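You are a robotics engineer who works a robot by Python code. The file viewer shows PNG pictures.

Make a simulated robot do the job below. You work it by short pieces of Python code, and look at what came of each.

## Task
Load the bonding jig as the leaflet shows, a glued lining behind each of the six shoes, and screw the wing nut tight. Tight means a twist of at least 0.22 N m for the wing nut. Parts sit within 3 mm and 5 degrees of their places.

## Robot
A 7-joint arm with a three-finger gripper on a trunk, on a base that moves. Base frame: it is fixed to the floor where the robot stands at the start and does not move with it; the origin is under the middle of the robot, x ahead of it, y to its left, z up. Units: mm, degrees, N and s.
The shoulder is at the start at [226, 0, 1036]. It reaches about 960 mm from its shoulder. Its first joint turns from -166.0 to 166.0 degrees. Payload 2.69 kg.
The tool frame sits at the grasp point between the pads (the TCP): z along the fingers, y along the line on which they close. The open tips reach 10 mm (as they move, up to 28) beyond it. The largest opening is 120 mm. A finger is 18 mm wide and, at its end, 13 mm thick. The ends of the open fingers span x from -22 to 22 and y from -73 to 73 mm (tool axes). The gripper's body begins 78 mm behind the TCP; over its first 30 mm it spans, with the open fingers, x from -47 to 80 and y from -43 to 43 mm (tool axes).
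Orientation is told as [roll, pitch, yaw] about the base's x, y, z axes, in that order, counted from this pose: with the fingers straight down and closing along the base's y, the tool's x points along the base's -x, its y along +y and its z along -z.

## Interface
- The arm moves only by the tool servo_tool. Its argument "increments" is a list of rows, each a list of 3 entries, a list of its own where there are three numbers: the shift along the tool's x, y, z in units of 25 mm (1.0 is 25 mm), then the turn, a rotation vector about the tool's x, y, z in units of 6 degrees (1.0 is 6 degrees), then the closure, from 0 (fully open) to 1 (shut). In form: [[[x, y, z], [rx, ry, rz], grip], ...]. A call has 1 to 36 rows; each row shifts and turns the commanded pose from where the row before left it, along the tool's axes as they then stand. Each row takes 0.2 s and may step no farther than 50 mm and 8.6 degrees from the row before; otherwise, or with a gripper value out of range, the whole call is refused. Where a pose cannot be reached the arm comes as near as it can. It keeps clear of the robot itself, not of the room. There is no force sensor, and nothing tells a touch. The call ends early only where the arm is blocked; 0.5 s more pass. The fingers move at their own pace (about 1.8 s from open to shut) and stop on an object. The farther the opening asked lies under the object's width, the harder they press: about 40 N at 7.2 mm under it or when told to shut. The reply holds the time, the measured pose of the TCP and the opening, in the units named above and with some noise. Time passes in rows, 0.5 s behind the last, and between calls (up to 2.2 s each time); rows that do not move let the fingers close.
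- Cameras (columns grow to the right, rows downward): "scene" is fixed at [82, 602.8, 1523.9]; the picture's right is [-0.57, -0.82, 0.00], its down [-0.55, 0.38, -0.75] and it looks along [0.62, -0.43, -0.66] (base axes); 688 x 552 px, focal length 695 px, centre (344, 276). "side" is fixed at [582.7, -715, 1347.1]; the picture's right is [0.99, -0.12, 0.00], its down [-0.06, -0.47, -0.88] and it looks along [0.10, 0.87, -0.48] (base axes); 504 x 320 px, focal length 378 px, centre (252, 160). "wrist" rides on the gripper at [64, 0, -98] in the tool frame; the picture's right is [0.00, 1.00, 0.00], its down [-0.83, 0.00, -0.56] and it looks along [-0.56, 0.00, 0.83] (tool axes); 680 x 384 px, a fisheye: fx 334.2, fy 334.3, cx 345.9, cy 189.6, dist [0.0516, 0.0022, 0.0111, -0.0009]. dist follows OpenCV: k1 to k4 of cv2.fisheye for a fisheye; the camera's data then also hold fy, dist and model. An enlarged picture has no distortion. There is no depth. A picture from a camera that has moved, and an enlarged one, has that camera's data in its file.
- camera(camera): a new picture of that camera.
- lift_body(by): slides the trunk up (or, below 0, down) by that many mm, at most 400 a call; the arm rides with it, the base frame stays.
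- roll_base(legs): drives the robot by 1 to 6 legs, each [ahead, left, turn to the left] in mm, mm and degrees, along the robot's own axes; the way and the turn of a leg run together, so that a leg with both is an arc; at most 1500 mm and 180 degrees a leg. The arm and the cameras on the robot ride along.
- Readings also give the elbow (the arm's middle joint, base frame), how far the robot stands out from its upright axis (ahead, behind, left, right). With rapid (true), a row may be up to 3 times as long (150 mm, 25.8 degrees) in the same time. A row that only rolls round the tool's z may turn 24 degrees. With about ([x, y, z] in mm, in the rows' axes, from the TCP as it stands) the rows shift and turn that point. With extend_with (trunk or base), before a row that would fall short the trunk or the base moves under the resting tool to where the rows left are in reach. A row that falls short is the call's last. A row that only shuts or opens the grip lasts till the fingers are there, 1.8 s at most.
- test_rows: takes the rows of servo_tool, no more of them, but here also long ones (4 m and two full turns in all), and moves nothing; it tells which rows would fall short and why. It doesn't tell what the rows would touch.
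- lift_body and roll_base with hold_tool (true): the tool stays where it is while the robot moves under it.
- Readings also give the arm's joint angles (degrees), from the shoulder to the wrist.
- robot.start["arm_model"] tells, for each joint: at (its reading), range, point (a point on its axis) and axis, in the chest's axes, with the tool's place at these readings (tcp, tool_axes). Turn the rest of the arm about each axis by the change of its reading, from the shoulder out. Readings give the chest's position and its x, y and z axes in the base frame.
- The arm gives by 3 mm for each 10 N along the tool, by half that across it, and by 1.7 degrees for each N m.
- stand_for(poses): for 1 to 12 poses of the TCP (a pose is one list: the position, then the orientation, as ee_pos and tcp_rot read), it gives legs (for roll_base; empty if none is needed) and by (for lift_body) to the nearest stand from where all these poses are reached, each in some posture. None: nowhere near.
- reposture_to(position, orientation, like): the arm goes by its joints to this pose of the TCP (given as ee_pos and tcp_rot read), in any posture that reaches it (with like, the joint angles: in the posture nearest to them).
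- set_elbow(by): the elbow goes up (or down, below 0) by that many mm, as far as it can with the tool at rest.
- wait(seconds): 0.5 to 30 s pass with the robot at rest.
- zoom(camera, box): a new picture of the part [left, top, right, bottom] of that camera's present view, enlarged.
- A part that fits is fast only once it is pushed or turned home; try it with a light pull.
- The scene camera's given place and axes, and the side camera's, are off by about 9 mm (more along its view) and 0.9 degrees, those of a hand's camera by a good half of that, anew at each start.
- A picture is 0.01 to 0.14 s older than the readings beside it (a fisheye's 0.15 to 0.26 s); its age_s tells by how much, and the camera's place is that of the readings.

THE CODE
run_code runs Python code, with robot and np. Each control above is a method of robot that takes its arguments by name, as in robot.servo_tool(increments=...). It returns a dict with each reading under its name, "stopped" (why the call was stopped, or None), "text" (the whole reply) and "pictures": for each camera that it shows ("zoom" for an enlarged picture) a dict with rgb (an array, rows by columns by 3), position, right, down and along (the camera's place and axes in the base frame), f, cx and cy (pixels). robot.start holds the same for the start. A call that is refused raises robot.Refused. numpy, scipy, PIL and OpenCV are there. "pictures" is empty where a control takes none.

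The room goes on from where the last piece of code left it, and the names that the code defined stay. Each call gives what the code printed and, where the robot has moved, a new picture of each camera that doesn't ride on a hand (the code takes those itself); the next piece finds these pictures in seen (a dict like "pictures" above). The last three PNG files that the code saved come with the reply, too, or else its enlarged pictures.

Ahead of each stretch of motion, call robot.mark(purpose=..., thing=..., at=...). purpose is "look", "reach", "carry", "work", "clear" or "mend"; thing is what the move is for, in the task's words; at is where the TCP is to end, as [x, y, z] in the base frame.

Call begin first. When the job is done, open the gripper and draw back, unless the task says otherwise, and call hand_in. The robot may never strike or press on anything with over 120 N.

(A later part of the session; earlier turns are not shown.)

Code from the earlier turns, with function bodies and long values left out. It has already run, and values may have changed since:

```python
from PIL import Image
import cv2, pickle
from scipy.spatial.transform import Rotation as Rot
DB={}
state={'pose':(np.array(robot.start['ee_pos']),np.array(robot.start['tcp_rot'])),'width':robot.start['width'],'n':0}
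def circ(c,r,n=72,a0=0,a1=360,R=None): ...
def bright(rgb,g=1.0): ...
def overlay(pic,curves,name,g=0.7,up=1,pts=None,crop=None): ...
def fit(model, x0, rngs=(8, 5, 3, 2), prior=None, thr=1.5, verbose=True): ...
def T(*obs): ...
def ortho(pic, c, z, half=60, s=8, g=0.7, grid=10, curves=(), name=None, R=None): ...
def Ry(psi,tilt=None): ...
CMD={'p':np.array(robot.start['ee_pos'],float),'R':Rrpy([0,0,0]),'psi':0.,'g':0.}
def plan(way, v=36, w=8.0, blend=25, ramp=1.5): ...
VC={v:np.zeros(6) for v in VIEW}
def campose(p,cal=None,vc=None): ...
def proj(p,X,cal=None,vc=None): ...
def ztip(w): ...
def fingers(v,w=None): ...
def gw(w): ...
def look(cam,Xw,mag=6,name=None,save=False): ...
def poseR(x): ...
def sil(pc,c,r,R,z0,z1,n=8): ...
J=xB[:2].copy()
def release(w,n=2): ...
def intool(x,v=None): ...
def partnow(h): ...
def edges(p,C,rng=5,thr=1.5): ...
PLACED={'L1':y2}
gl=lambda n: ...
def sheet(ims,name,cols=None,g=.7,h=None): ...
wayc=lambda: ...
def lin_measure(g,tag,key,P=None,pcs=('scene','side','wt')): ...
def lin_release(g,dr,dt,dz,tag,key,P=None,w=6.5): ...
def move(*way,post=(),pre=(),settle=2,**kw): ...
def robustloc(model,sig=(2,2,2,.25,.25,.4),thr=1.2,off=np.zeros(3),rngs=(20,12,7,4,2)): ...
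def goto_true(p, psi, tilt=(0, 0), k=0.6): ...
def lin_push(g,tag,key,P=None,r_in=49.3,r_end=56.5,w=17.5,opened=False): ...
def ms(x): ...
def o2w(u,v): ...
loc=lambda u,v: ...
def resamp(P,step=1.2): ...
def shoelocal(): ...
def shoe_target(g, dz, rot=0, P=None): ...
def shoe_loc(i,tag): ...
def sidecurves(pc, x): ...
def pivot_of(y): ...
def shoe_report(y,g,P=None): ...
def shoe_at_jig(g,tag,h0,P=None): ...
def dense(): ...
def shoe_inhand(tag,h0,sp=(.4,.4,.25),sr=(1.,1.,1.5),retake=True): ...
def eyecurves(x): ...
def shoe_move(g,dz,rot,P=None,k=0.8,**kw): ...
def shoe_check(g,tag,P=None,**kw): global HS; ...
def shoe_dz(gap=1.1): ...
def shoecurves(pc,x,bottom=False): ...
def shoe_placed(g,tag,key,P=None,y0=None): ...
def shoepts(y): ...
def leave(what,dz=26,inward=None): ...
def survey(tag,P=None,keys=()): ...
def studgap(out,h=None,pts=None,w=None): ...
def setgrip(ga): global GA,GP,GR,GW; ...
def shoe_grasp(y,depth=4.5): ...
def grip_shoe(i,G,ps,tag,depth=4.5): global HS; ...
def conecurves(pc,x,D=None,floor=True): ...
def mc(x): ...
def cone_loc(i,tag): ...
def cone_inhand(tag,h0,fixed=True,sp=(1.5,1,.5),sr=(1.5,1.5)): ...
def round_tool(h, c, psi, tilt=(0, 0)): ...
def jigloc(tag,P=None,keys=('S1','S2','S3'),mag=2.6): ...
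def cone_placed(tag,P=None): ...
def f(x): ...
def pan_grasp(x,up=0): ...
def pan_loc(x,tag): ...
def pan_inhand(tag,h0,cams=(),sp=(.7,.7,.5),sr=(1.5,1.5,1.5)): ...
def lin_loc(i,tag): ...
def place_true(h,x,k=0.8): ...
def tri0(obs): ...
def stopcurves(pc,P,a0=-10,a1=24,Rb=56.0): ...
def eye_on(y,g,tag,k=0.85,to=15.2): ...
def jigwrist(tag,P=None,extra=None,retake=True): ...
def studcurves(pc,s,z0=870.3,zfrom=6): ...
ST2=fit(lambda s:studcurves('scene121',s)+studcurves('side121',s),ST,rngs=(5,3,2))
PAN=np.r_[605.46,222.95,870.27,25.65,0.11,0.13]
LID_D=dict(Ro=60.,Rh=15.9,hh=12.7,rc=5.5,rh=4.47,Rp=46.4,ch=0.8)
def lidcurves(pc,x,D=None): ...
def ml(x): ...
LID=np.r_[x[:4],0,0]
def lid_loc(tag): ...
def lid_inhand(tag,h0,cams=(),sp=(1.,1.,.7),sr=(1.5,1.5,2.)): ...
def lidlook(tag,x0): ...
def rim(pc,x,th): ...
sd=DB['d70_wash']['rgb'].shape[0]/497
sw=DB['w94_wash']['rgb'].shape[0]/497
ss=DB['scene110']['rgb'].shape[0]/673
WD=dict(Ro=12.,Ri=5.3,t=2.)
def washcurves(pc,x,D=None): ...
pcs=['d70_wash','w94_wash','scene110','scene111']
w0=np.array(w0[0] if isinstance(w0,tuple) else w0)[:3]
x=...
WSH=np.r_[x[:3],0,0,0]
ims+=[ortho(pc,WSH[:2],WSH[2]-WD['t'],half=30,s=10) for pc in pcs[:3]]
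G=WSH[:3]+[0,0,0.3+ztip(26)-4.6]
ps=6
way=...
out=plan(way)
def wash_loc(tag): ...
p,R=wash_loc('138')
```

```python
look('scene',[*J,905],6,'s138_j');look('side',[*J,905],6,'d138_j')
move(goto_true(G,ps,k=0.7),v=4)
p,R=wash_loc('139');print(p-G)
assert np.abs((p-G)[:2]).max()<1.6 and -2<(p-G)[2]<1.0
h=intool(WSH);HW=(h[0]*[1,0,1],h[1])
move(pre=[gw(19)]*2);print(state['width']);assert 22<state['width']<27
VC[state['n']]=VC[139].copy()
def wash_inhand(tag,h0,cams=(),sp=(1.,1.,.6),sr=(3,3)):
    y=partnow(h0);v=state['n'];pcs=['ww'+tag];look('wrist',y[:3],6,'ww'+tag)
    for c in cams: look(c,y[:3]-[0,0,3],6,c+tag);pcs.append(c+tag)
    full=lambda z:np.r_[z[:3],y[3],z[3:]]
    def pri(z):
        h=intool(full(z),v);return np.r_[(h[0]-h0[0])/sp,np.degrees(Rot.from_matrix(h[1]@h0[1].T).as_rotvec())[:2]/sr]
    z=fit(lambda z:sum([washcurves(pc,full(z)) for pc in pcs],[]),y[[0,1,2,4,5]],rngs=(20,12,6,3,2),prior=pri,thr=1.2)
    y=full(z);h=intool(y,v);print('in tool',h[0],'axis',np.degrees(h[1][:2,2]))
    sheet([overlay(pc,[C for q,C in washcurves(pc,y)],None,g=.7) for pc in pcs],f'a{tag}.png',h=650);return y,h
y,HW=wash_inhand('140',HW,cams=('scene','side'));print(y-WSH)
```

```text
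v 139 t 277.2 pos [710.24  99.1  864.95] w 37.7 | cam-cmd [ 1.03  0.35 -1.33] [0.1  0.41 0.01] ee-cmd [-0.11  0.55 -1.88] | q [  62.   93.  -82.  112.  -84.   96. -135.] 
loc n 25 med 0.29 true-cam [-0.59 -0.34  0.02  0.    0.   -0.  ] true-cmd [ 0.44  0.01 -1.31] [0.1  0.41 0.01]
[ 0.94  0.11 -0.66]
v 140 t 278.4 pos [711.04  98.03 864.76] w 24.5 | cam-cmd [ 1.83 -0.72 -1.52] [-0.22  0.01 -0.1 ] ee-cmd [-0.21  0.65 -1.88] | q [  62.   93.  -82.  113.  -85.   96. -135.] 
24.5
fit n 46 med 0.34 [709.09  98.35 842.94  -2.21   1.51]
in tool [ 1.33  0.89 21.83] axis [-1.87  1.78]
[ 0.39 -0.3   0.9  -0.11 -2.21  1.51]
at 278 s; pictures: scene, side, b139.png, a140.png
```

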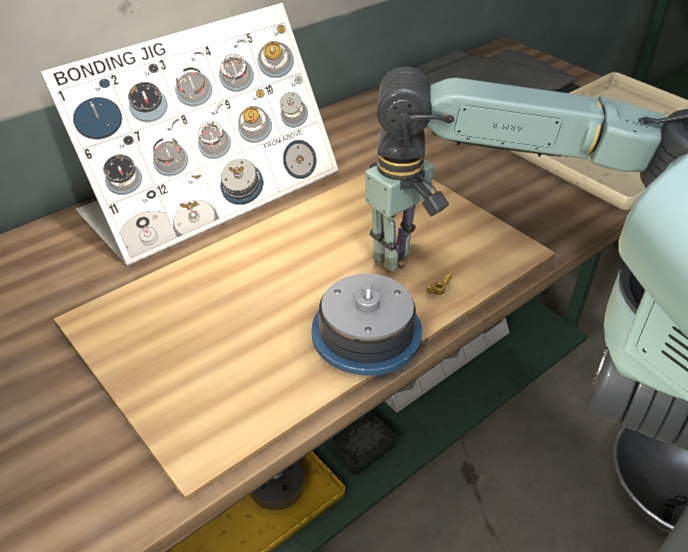

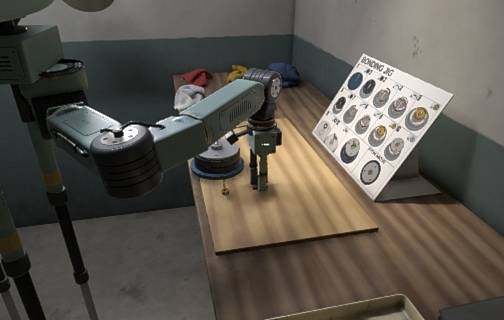

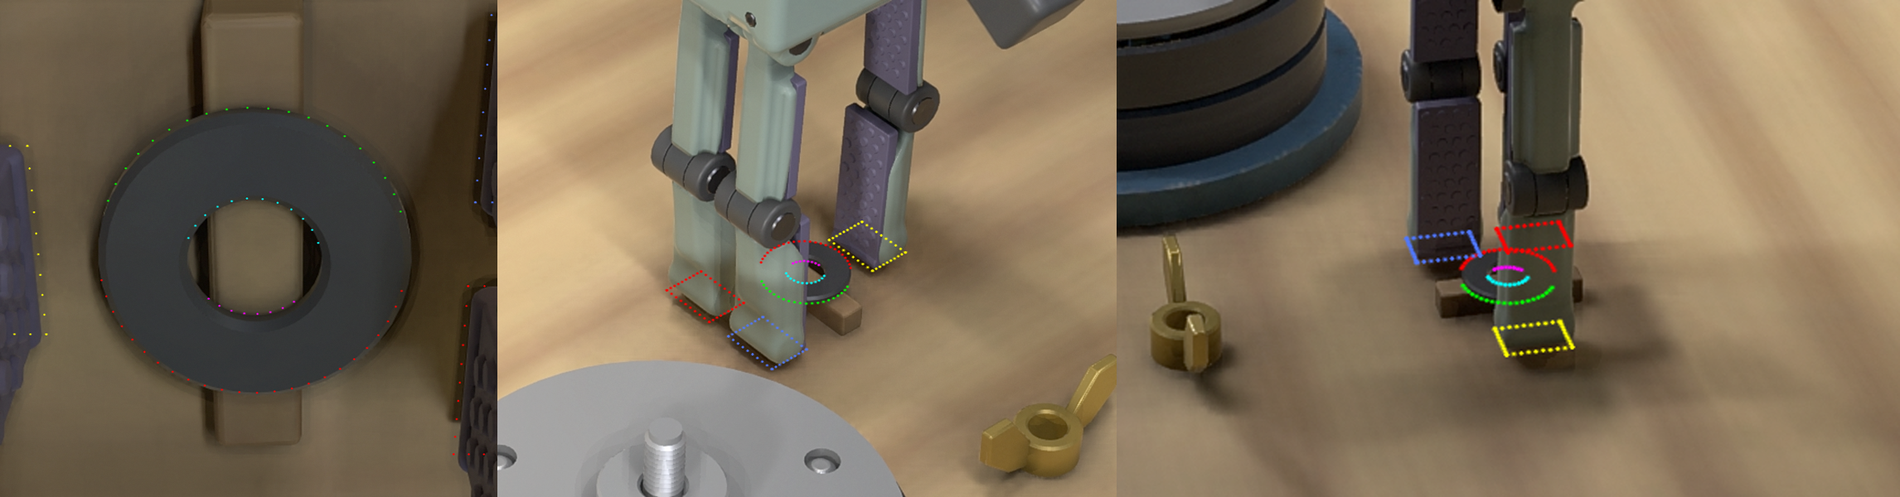

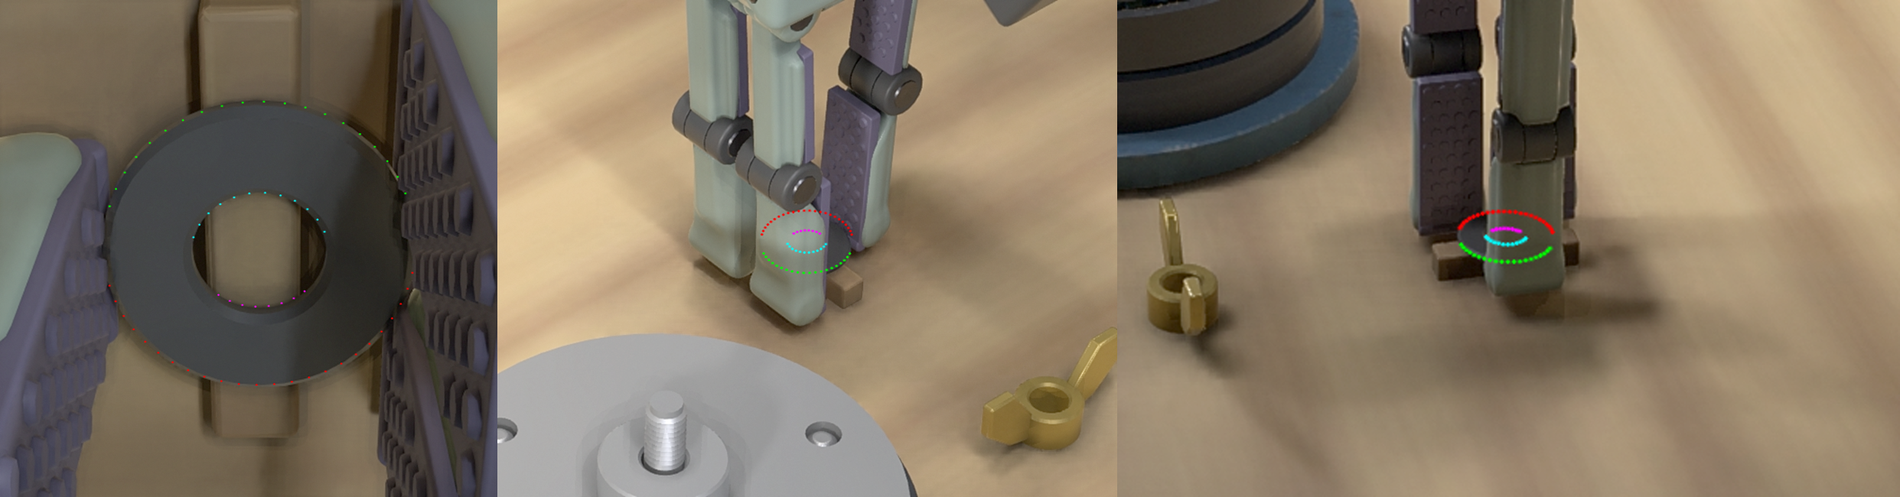

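```python
ST3=fit(lambda s:[(pc,circ(s,4.0,24)) for pc in ('s138_j','d138_j')],ST2[:3],rngs=(5,3,2))
LIDP=fit(lambda x:sum([lidcurves(pc,x) for pc in ('s138_j','d138_j','scene137','side137')],[]),PLACED['LID'],rngs=(3,2))
HW=(np.array([1.0,0.5,22.5]),Ry(6).T)
t=round_tool(HW,[*ST3[:2],ST3[2]+5.5],-70);print(t)
way=[dict(dp=[0,0,22],v=13,b=12),dict(p=[670,145,962],psi=-28,b=30),dict(p=t['p']+[5,-6,12],psi=-69,tilt=t['tilt'],b=7),dict(p=t['p'],psi=-70,v=6)]
out=plan(way);print(studgap(out,w=24.5));print(np.array([k[:4] for k,_ in out]).round(0))
robot.mark(purpose='carry',thing='washer',at=[float(J[0]),float(J[1]),933.])
move(*way,check=True)
def lidloc(tag):
    look('wrist',LIDP[:3]+CMD['R'][:,0]*12,2.2,'wl'+tag)
    mdl=lambda:[c for i,c in enumerate(lidcurves('wl'+tag,LIDP)) if i in (0,1,4,5,6)]
    p,R=robustloc(mdl,sig=(2,2,2,.2,.2,.2),thr=1.2)
    sheet([overlay('wl'+tag,[C for q,C in mdl()]+[circ(ST3,4,24)],None,g=1)],f'b{tag}.png');return p,R
p,R=lidloc('141');y,HW=wash_inhand('141',HW,cams=('scene','side'));print(y[:3]-ST3,y[4:])
```

```text
fit n 20 med 0.15 [606.81 221.39 920.93]
fit n 526 med 0.18 [605.23 222.78 891.59  25.57   0.14   0.05]
{'p': array([606.68, 220.28, 948.93]), 'psi': -70, 'tilt': array([0., 0.])}
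6.6347237874252425
[[709.  99. 871.   6.]
 [709.  99. 882.   6.]
 [703. 106. 900.   1.]
 [694. 117. 917.  -7.]
 [685. 127. 934. -15.]
 [676. 138. 949. -23.]
 [666. 150. 958. -31.]
 [655. 163. 961. -38.]
 [644. 176. 962. -46.]
 [633. 189. 961. -54.]
 [622. 202. 961. -62.]
 [612. 214. 959. -69.]
 [609. 217. 955. -69.]
 [607. 219. 951. -70.]
 [607. 220. 949. -70.]]
v 141 t 281.9 pos [607.47 220.54 948.18] w 24.5 | cam-cmd [ 0.79  0.26 -0.75] [-0.21  0.11  0.35] ee-cmd [ 1.22  0.62 -1.63] | q [ 56. 109. -74. 126. -65.  91. -36.] 
loc n 130 med 0.17 true-cam [-1.53  0.08 -0.04 -0.   -0.04 -0.09] true-cmd [-0.74  0.34 -0.79] [-0.21  0.07  0.26]
fit n 115 med 0.31 [606.18 221.86 926.01   0.43  -0.74]
in tool [ 1.16  0.7  22.13] axis [-0.32 -0.98]
[-0.63  0.48  5.07] [ 0.43 -0.74]
at 282 s; pictures: scene, side, b141.png, a141.png
```

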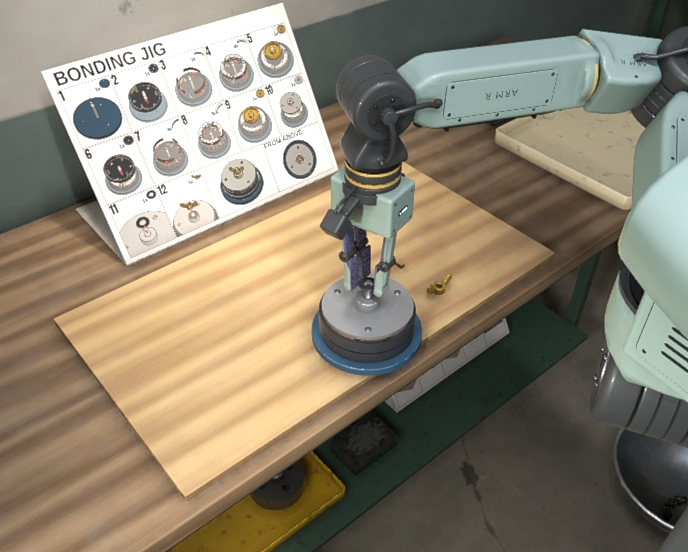

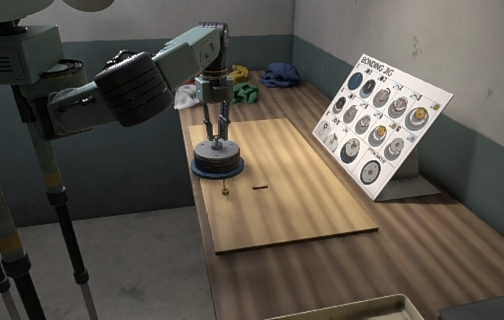

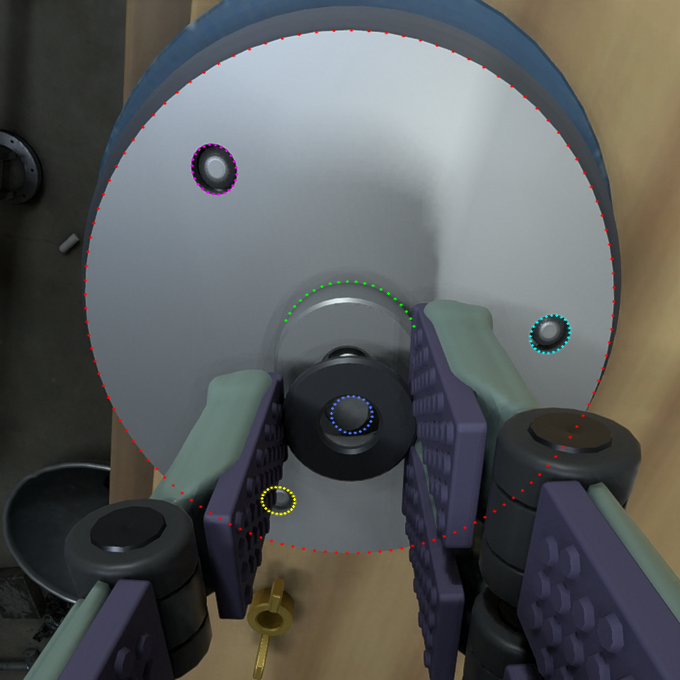

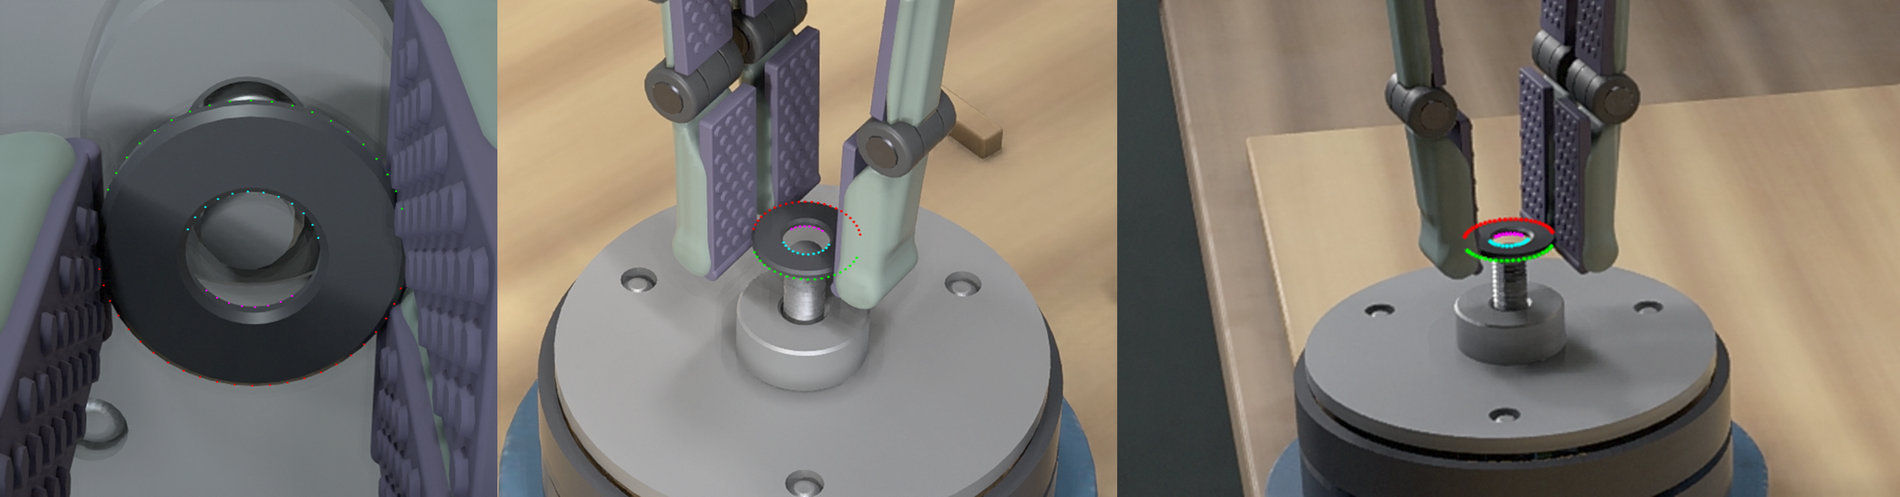

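```python
ST3=ST2[:3].copy()
move(dict(dp=[-0.35,0.3,-0.6],v=1.2,b=.2),dict(dp=[0,0,-5.5],v=1.8))
p,R=lidloc('142');y,HW=wash_inhand('142',HW,cams=('scene','side'));print(y[:3]-ST3,y[4:])
```

```text
v 142 t 283.7 pos [607.25 221.83 941.22] w 24.5 | cam-cmd [ 0.92  1.25 -1.62] [ 0.03 -0.11  0.07] ee-cmd [-0.23  1.82 -0.13] | q [ 56. 109. -75. 127. -66.  90. -36.] 
loc n 127 med 0.2 true-cam [-1.27 -0.51  1.01  0.07 -0.01 -0.26] true-cmd [-0.34  0.74 -0.6 ] [ 0.1  -0.12 -0.2 ]
fit n 84 med 0.26 [606.48 222.47 919.74   0.32  -0.45]
in tool [ 0.9   0.79 22.49] axis [-0.1  -0.38]
[ 0.73  0.27 -2.52] [ 0.32 -0.45]
at 284 s; pictures: scene, side, b142.png, a142.png
```

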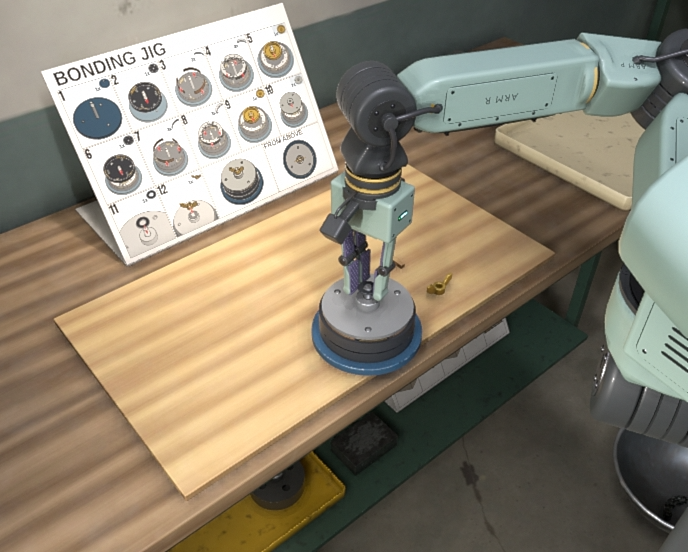

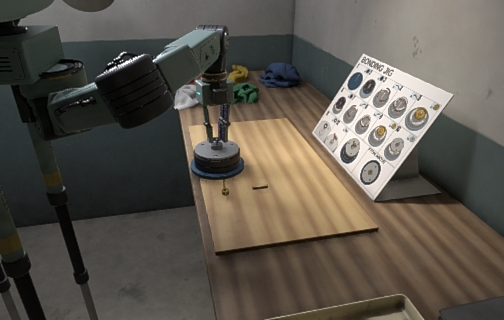

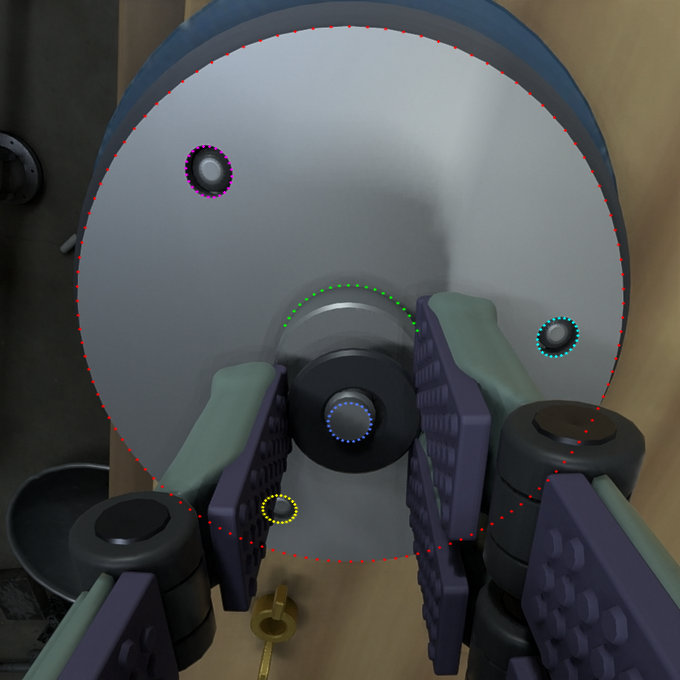

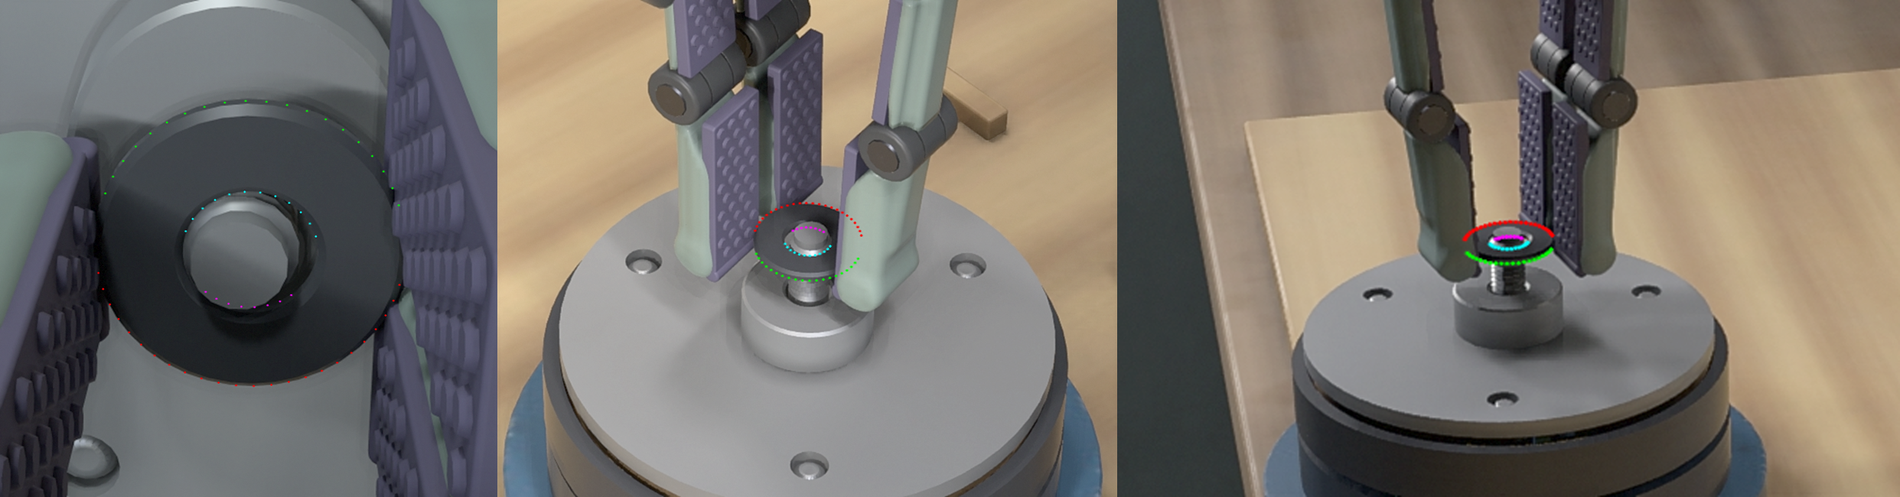

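```python
HUB=LIDP[2]+LID_D['hh'];dzz=HUB+1.1+ztip(24.5)-p[2];print(HUB,dzz)
move(dict(dp=[-0.55,-0.15,dzz],v=2.6))
robot.mark(purpose='clear',thing='washer',at=list(map(float,CMD['p'])))
release(33)
p,R=lidloc('144')
c=np.r_[ST3[:2],HUB+2.2];look('wrist',c,6,'ww144');look('scene',c,6,'scene144');look('side',c,6,'side144');pcs=['ww144','scene144','side144'];best=None
mdl=lambda z:sum([[q for i,q in enumerate(washcurves(pc,np.r_[z[:3],0,z[3:]])) if i<2] for pc in pcs],[])
for d in (0,1.5,3):
    z=fit(mdl,np.r_[c+[0,0,d],0,0],rngs=(10,6,3,2),thr=1.2,verbose=False,prior=lambda z:z[3:]/2);sc=sum(len(edges(DB[pc],C,1.5,1.2)[0]) for pc,C in mdl(z))
    if best is None or sc>best[0]: best=(sc,z)
z=best[1];print(best,z[2]-HUB);PLACED['W']=np.r_[z[:3],0,z[3:]]
sheet([overlay(pc,[C for q,C in mdl(z) if q==pc],None,g=.7) for pc in pcs],'a144.png',h=650)
```

```text
904.4987599590222 -8.790412579663439
v 143 t 285.2 pos [607.1  220.18 933.32] w 24.5 | cam-cmd [ 1.32 -0.25 -0.72] [-0.06 -0.15  0.06] ee-cmd [ 1.12  0.77 -0.54] | q [ 56. 108. -76. 128. -67.  90. -36.] 
v 144 t 286.0 pos [606.99 220.28 933.32] w 33.2 | cam-cmd [ 1.21 -0.15 -0.72] [-0.06 -0.14  0.06] ee-cmd [ 1.12  0.77 -0.54] | q [ 56. 108. -76. 128. -67.  90. -36.] 
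loc n 130 med 0.2 true-cam [-1.54  0.13  0.43  0.09  0.04 -0.1 ] true-cmd [-0.33 -0.02 -0.3 ] [ 0.03 -0.1  -0.05]
(49, array([605.39, 222.34, 906.76,  -0.21,  -0.68])) 2.259808205589593
at 286 s; pictures: scene, side, b144.png, a144.png
```

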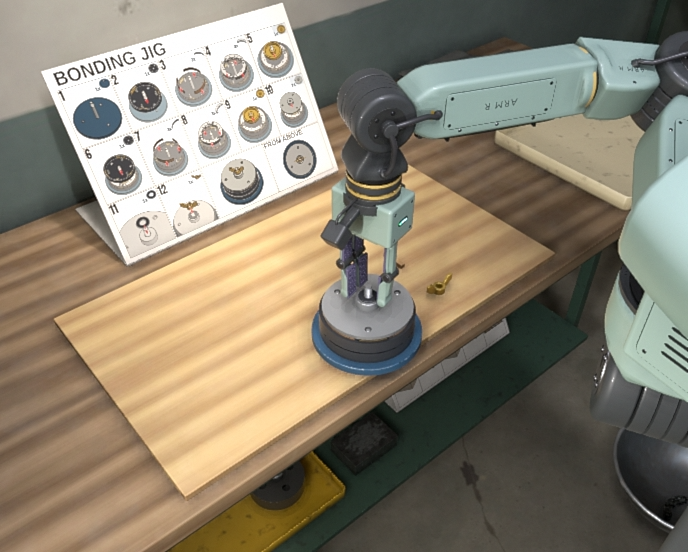

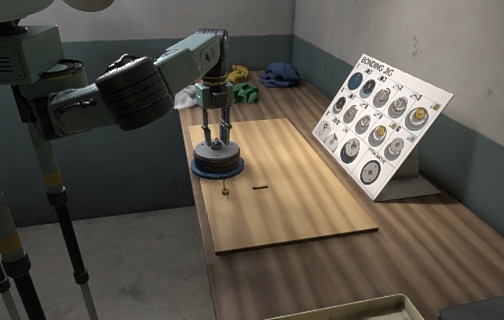

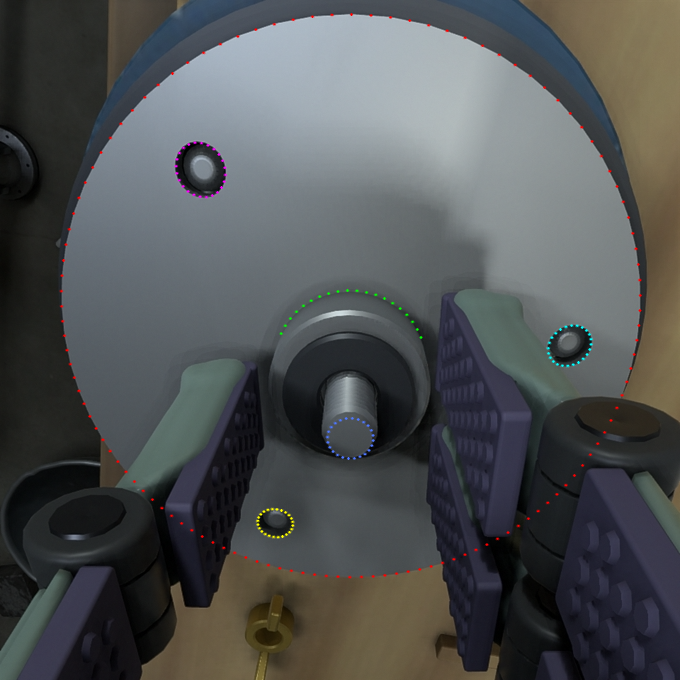

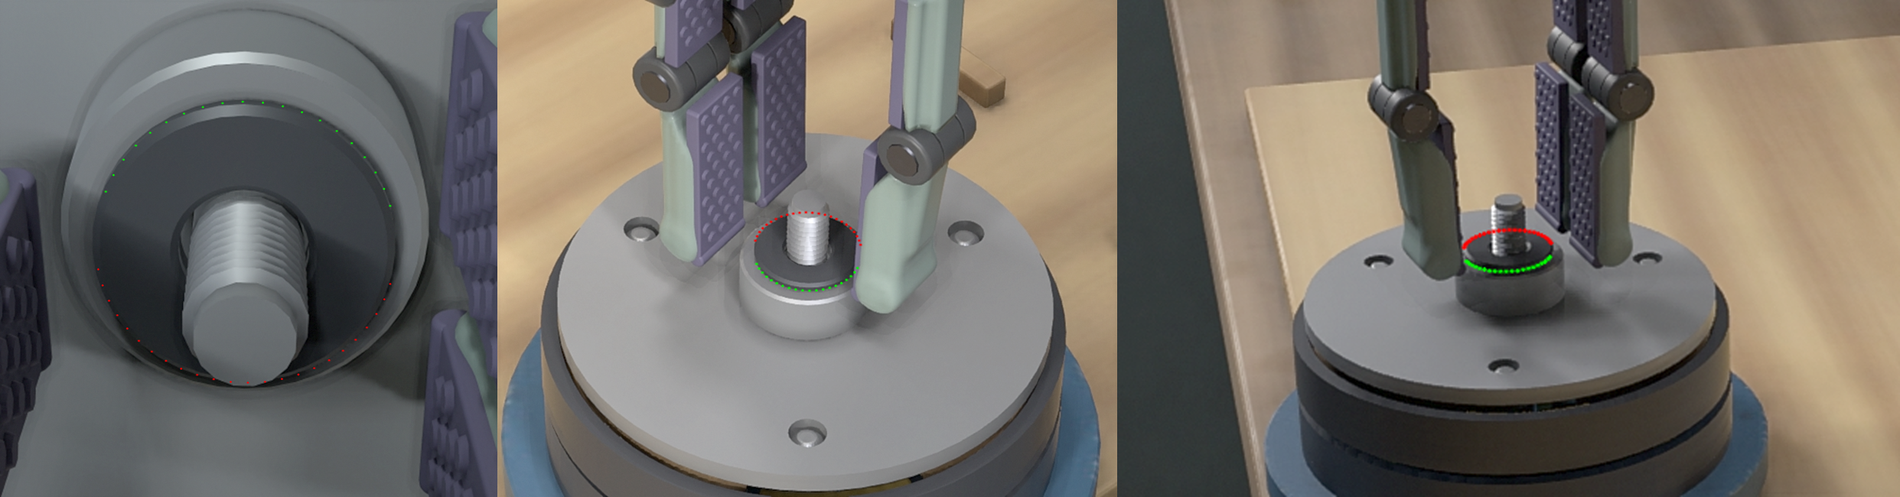

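```python
sd=320/497;ss=552/497;sw=680/497
n0=T(('s70_nut',283*ss,(695-497)*ss),('d70_nut',(1075-620)*sd,(740-497)*sd),('w70_nut',(1737-1403)*sw,(770-497)*sw));print(n0);n0=n0[0]
look('scene',n0,6,'s144_n');look('side',n0,6,'d144_n');look('wrist',n0,6,'w144_n')
ND=dict(Ro=9.5,Ri=5.,h=11.)
def hubcurves(pc,x,D=None):
    D=D or ND;R=poseR(x);c=np.array(x[:3]);o=campose(DB[pc])[0];d=R.T@(o-c);a=np.degrees(np.arctan2(d[1],d[0]))
    return [(pc,C) for C in [circ(c-R[:,2]*.4,D['Ro']-.3,20,a+100,a+260,R=R),circ(c-R[:,2]*(D['h']-.4),D['Ro']-.2,18,a-70,a+70,R=R),circ(c-R[:,2]*.5,D['Ri'],24,R=R)]+sil(pc,c,D['Ro'],R,-D['h']+1,-1.5,6)]
pcs=['s144_n','d144_n','w70_nut','w144_n']
x=fit(lambda x:sum([hubcurves(pc,[*x[:3],0,0,0],dict(Ro=x[3],Ri=x[4],h=x[5])) for pc in pcs],[]),[*n0,9.5,5,11],rngs=(8,5,3,2),thr=1.5)
ND.update(Ro=x[3],Ri=x[4],h=x[5]);NUT=np.r_[x[:3],96,0,0]
ims=[]
for pc in pcs:
    u,v=proj(DB[pc],NUT[:3]+[0,0,3]).astype(int);r={'s':110,'d':70,'w':200}[pc[0]];ims.append(overlay(pc,[C for q,C in hubcurves(pc,NUT)],None,up=4 if pc[0]!='w' else 2,crop=(max(u-r,0),max(v-r,0),u+r,v+r),g=.9))
sheet(ims,'c144.png',cols=2,h=700)
# wing plane view
Rw=np.c_[[0,0,1],[np.cos(np.radians(96)),np.sin(np.radians(96)),0],[1,0,0]]
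Image.fromarray(ortho('s144_n',NUT[:2],NUT[2],half=36,s=12,grid=0,R=Rw,g=.9)).save('d144.png')
u,v=proj(DB['side144'],np.r_[ST3[:2],915]).astype(int)
Image.fromarray(np.hstack([cv2.resize(bright(DB['side144']['rgb'],.7)[v-28:v+28,u-28:u+28],(672,672),interpolation=cv2.INTER_CUBIC),cv2.resize(bright(DB['ww144']['rgb'],.8)[230:560,170:500],(672,672),interpolation=cv2.INTER_CUBIC)])).save('e144.png')
```

```text
(array([619.68,  83.82, 843.18]), [np.float64(0.17073187406052065), np.float64(0.09380132712310568), np.float64(0.22189199379990202)])
fit n 132 med 0.39 [619.63  83.87 843.03   9.55   5.36  10.88]
at 286 s; pictures: c144.png, d144.png, e144.png
```

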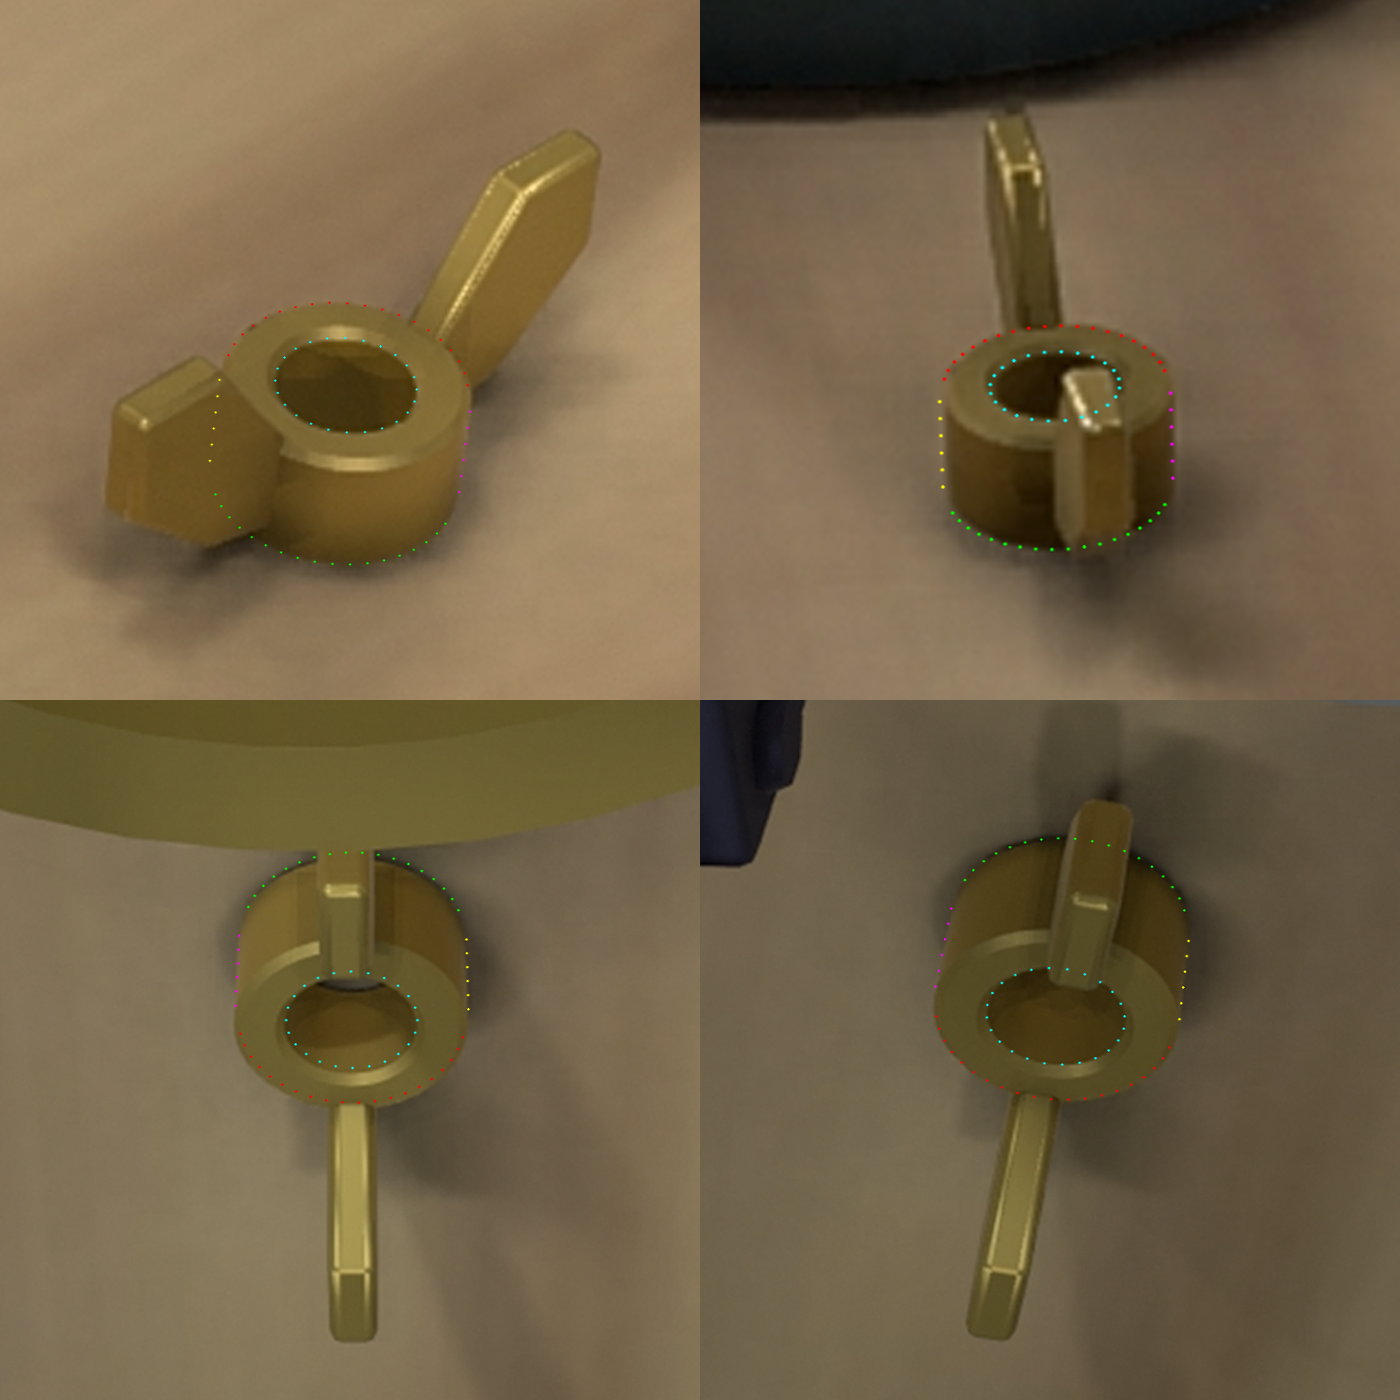

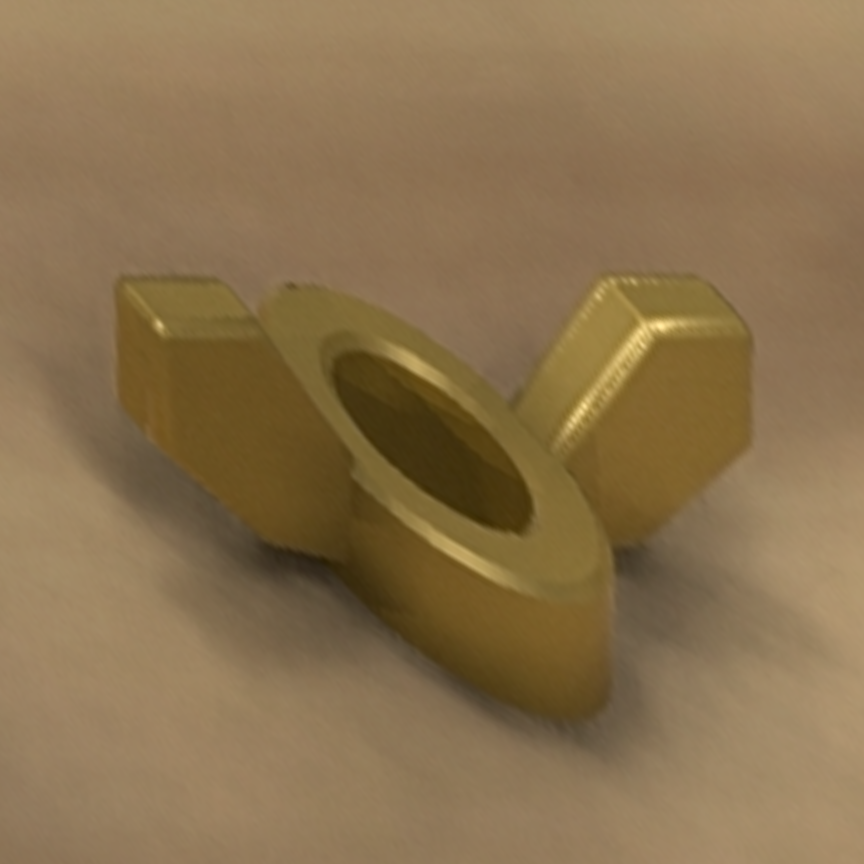

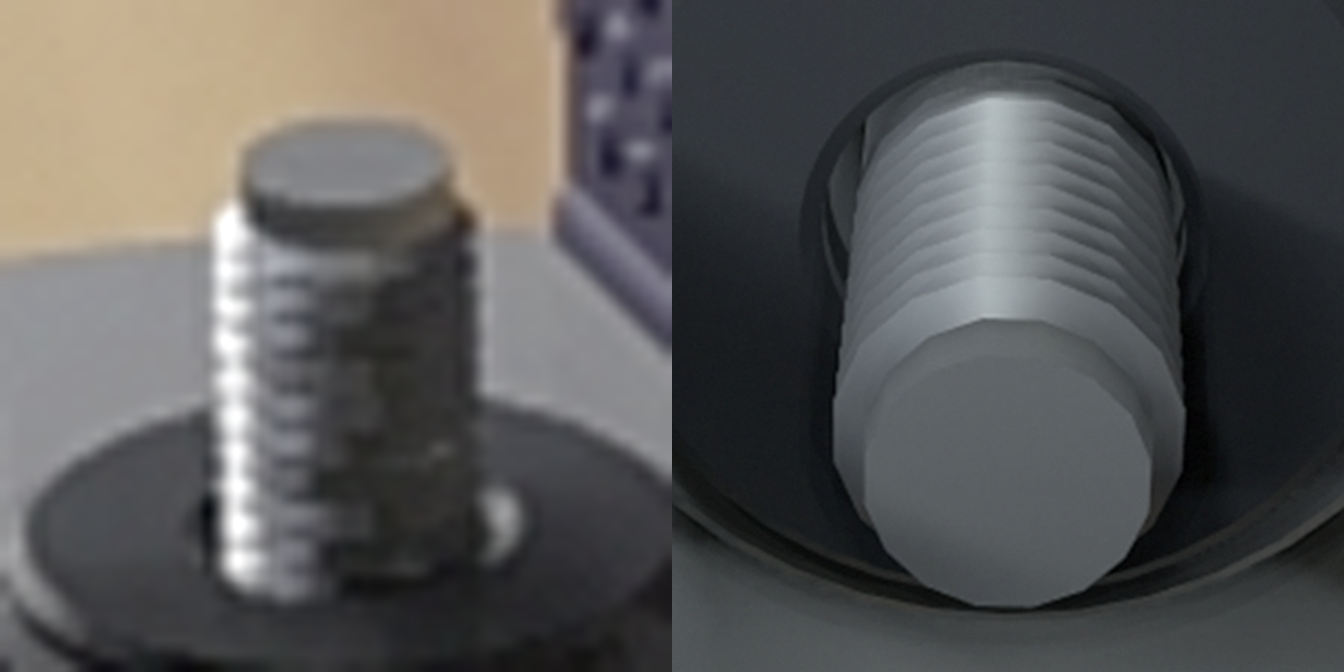

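```python
ND.update(wr0=17.5,wr1=24.6,wz=10.,wt=2.)
def wingcurves(pc,x,D=None):
    D=D or ND;R=poseR(x);c=np.array(x[:3]);L=[];o=R.T@(campose(DB[pc])[0]-c)
    for s in (1,-1):
        far=-np.sign(o[1]) if abs(o[1])>4 else 0
        for k in ((far,) if far else (1,-1)):
            L.append(np.linspace([s*(D['wr0']+1),k*(D['wt']-.2),D['wz']-.2],[s*(D['wr1']-1),k*(D['wt']-.2),D['wz']-.2],6))
        if s*o[0]<D['wr1']:
            L.append(np.linspace([s*(D['wr1']-.2),-1.2,D['wz']-.2],[s*(D['wr1']-.2),1.2,D['wz']-.2],3))
        if far: L.append(np.linspace([s*D['wr1'],(far if s*o[0]>D['wr1'] else -far)*(D['wt']-.3),D['wz']-1.5],[s*D['wr1'],(far if s*o[0]>D['wr1'] else -far)*(D['wt']-.3),D['wz']-7],5))
    return [(pc,c+C@R.T) for C in L]
pcs=['s144_n','d144_n','w70_nut','w144_n']
z=fit(lambda z:sum([wingcurves(pc,[*NUT[:3],z[0],0,0],dict(ND,wr1=z[1],wz=z[2],wt=z[3])) for pc in pcs],[]),[96,24.6,10,2],rngs=(8,5,3,2),thr=1.5)
NUT[3]=z[0];ND.update(wr1=z[1],wz=z[2],wt=z[3])
def nutcurves(pc,x): return hubcurves(pc,x)+wingcurves(pc,x)
G=NUT[:3]+[0,0,-ND['h']+2.6+ztip(18.5)];ps=NUT[3]-180;print(G,ps)
assert abs(ps+84)<4
way=[dict(dp=[0,0,18],v=13,b=4),dict(dp=[1,-5,14],v=18,b=8),dict(p=[616,120,955],psi=-80,g=gw(31),b=25),dict(p=G+[0,0,45],psi=ps,tilt=(0,0),b=16),dict(p=G+[0,0,6],v=14)]
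out=plan(way);print(len(out),studgap(out));assert studgap(out)>7
print(np.array([k[:4] for k,_ in out]).round(0))
robot.mark(purpose='reach',thing='wing nut',at=list(map(float,G)))
move(*way,check=True)
def nut_loc(tag):
    look('wrist',NUT[:3],4.5,'wn'+tag)
    p,R=robustloc(lambda:nutcurves('wn'+tag,NUT),sig=(2,2,1,.05,.05,.2),thr=1.2,rngs=(30,20,12,7,4,2))
    look('scene',NUT[:3]+[0,0,8],6,'scene'+tag);look('side',NUT[:3]+[0,0,8],6,'side'+tag)
    sheet([overlay(pc,[C for q,C in nutcurves(pc,NUT)]+fingers(state['n'],state['width']),None,g=.8) for pc in ('wn'+tag,'scene'+tag,'side'+tag)],f'b{tag}.png',h=600);return p,R
p,R=nut_loc('145');print(p-G)
```

```text
Traceback (most recent call last):
  File "code173", line 13, in <module>
    z=fit(lambda z:sum([wingcurves(pc,[*NUT[:3],z[0],0,0],dict(ND,wr1=z[1],wz=z[2],wt=z[3])) for pc in pcs],[]),[96,24.6,10,2],rngs=(8,5,3,2),thr=1.5)
  File "code12", line 53, in fit
    s=least_squares(f,x,loss='cauchy',f_scale=max(0.5,rng/5)); x=s.x
  File "code12", line 50, in f
    r=[((proj(DB[pc],C[e[0]])-e[1])*e[2]).sum(1) for (pc,C),e in zip(model(x),E) if len(e[0])]
                     ~^^^^^^
IndexError: index 3 is out of bounds for axis 0 with size 3
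at 286 s; pictures: none, as the robot has not moved
```

```python
WVIS={}
def wingcurves(pc,x,D=None):
    D=D or ND;R=poseR(x);c=np.array(x[:3]);L=[];key=(pc,id(DB[pc]))
    if key not in WVIS or abs(WVIS[key][1]-x[3])>12: WVIS[key]=(R.T@(campose(DB[pc])[0]-c),x[3])
    o=WVIS[key][0]
    for s in (1,-1):
        far=-np.sign(o[1]) if abs(o[1])>8 else 0
        for k in ((far,) if far else (1,-1)):
            L.append(np.linspace([s*(D['wr0']+1),k*(D['wt']-.2),D['wz']-.2],[s*(D['wr1']-1),k*(D['wt']-.2),D['wz']-.2],6))
        if s*o[0]<24:
            L.append(np.linspace([s*(D['wr1']-.2),-1.2,D['wz']-.2],[s*(D['wr1']-.2),1.2,D['wz']-.2],3))
        if far:
            k=far if s*o[0]>24 else -far
            L.append(np.linspace([s*D['wr1'],k*(D['wt']-.3),D['wz']-1.5],[s*D['wr1'],k*(D['wt']-.3),D['wz']-7],5))
    return [(pc,c+C@R.T) for C in L]
pcs=['s144_n','d144_n','w70_nut','w144_n']
z=fit(lambda z:sum([wingcurves(pc,[*NUT[:3],z[0],0,0],dict(ND,wr1=z[1],wz=z[2],wt=z[3])) for pc in pcs],[]),[96,24.6,10,2],rngs=(8,5,3,2),thr=1.5)
NUT[3]=z[0];ND.update(wr1=z[1],wz=z[2],wt=z[3])
def nutcurves(pc,x): return hubcurves(pc,x)+wingcurves(pc,x)
G=NUT[:3]+[0,0,-ND['h']+2.6+ztip(18.5)];ps=NUT[3]-180;print(G,ps)
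assert abs(ps+84)<4
way=[dict(dp=[0,0,18],v=13,b=4),dict(dp=[1,-5,14],v=18,b=8),dict(p=[616,120,955],psi=-80,g=gw(31),b=25),dict(p=G+[0,0,45],psi=ps,tilt=(0,0),b=16),dict(p=G+[0,0,6],v=14)]
out=plan(way);print(len(out),studgap(out));assert studgap(out)>7
print(np.array([k[:4] for k,_ in out]).round(0))
robot.mark(purpose='reach',thing='wing nut',at=list(map(float,G)))
move(*way,check=True)
def nut_loc(tag):
    look('wrist',NUT[:3],4.5,'wn'+tag)
    p,R=robustloc(lambda:nutcurves('wn'+tag,NUT),sig=(2,2,1,.05,.05,.2),thr=1.2,rngs=(30,20,12,7,4,2))
    look('scene',NUT[:3]+[0,0,8],6,'scene'+tag);look('side',NUT[:3]+[0,0,8],6,'side'+tag)
    sheet([overlay(pc,[C for q,C in nutcurves(pc,NUT)]+fingers(state['n'],state['width']),None,g=.8) for pc in ('wn'+tag,'scene'+tag,'side'+tag)],f'b{tag}.png',h=600);return p,R
p,R=nut_loc('145');print(p-G)
```

```text
fit n 51 med 0.35 [95.27 24.23 11.68  1.95]
[619.63  83.87 862.3 ] -84.7255421549519
11 10.890743071122591
[[606. 220. 938. -70.]
 [606. 220. 950. -70.]
 [607. 213. 965. -70.]
 [610. 179. 962. -74.]
 [614. 145. 958. -77.]
 [617. 113. 944. -81.]
 [619.  92. 918. -84.]
 [620.  84. 898. -85.]
 [620.  84. 885. -85.]
 [620.  84. 873. -85.]
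 [620.  84. 868. -85.]]
v 145 t 288.7 pos [619.38  84.15 867.59] w 31.1 | cam-cmd [-0.25  0.28 -0.7 ] [ 0.11 -0.13 -0.02] ee-cmd [-0.23  0.93 -0.4 ] | q [ 75. 100. -83. 129. -78.  89. -41.] 
loc n 40 med 0.27 true-cam [-0.74 -0.63  0.37  0.    0.   -0.13] true-cmd [-1.   -0.35 -0.33] [ 0.11 -0.13 -0.16]
[-1.   -0.35  5.67]
at 289 s; pictures: scene, side, b145.png
```

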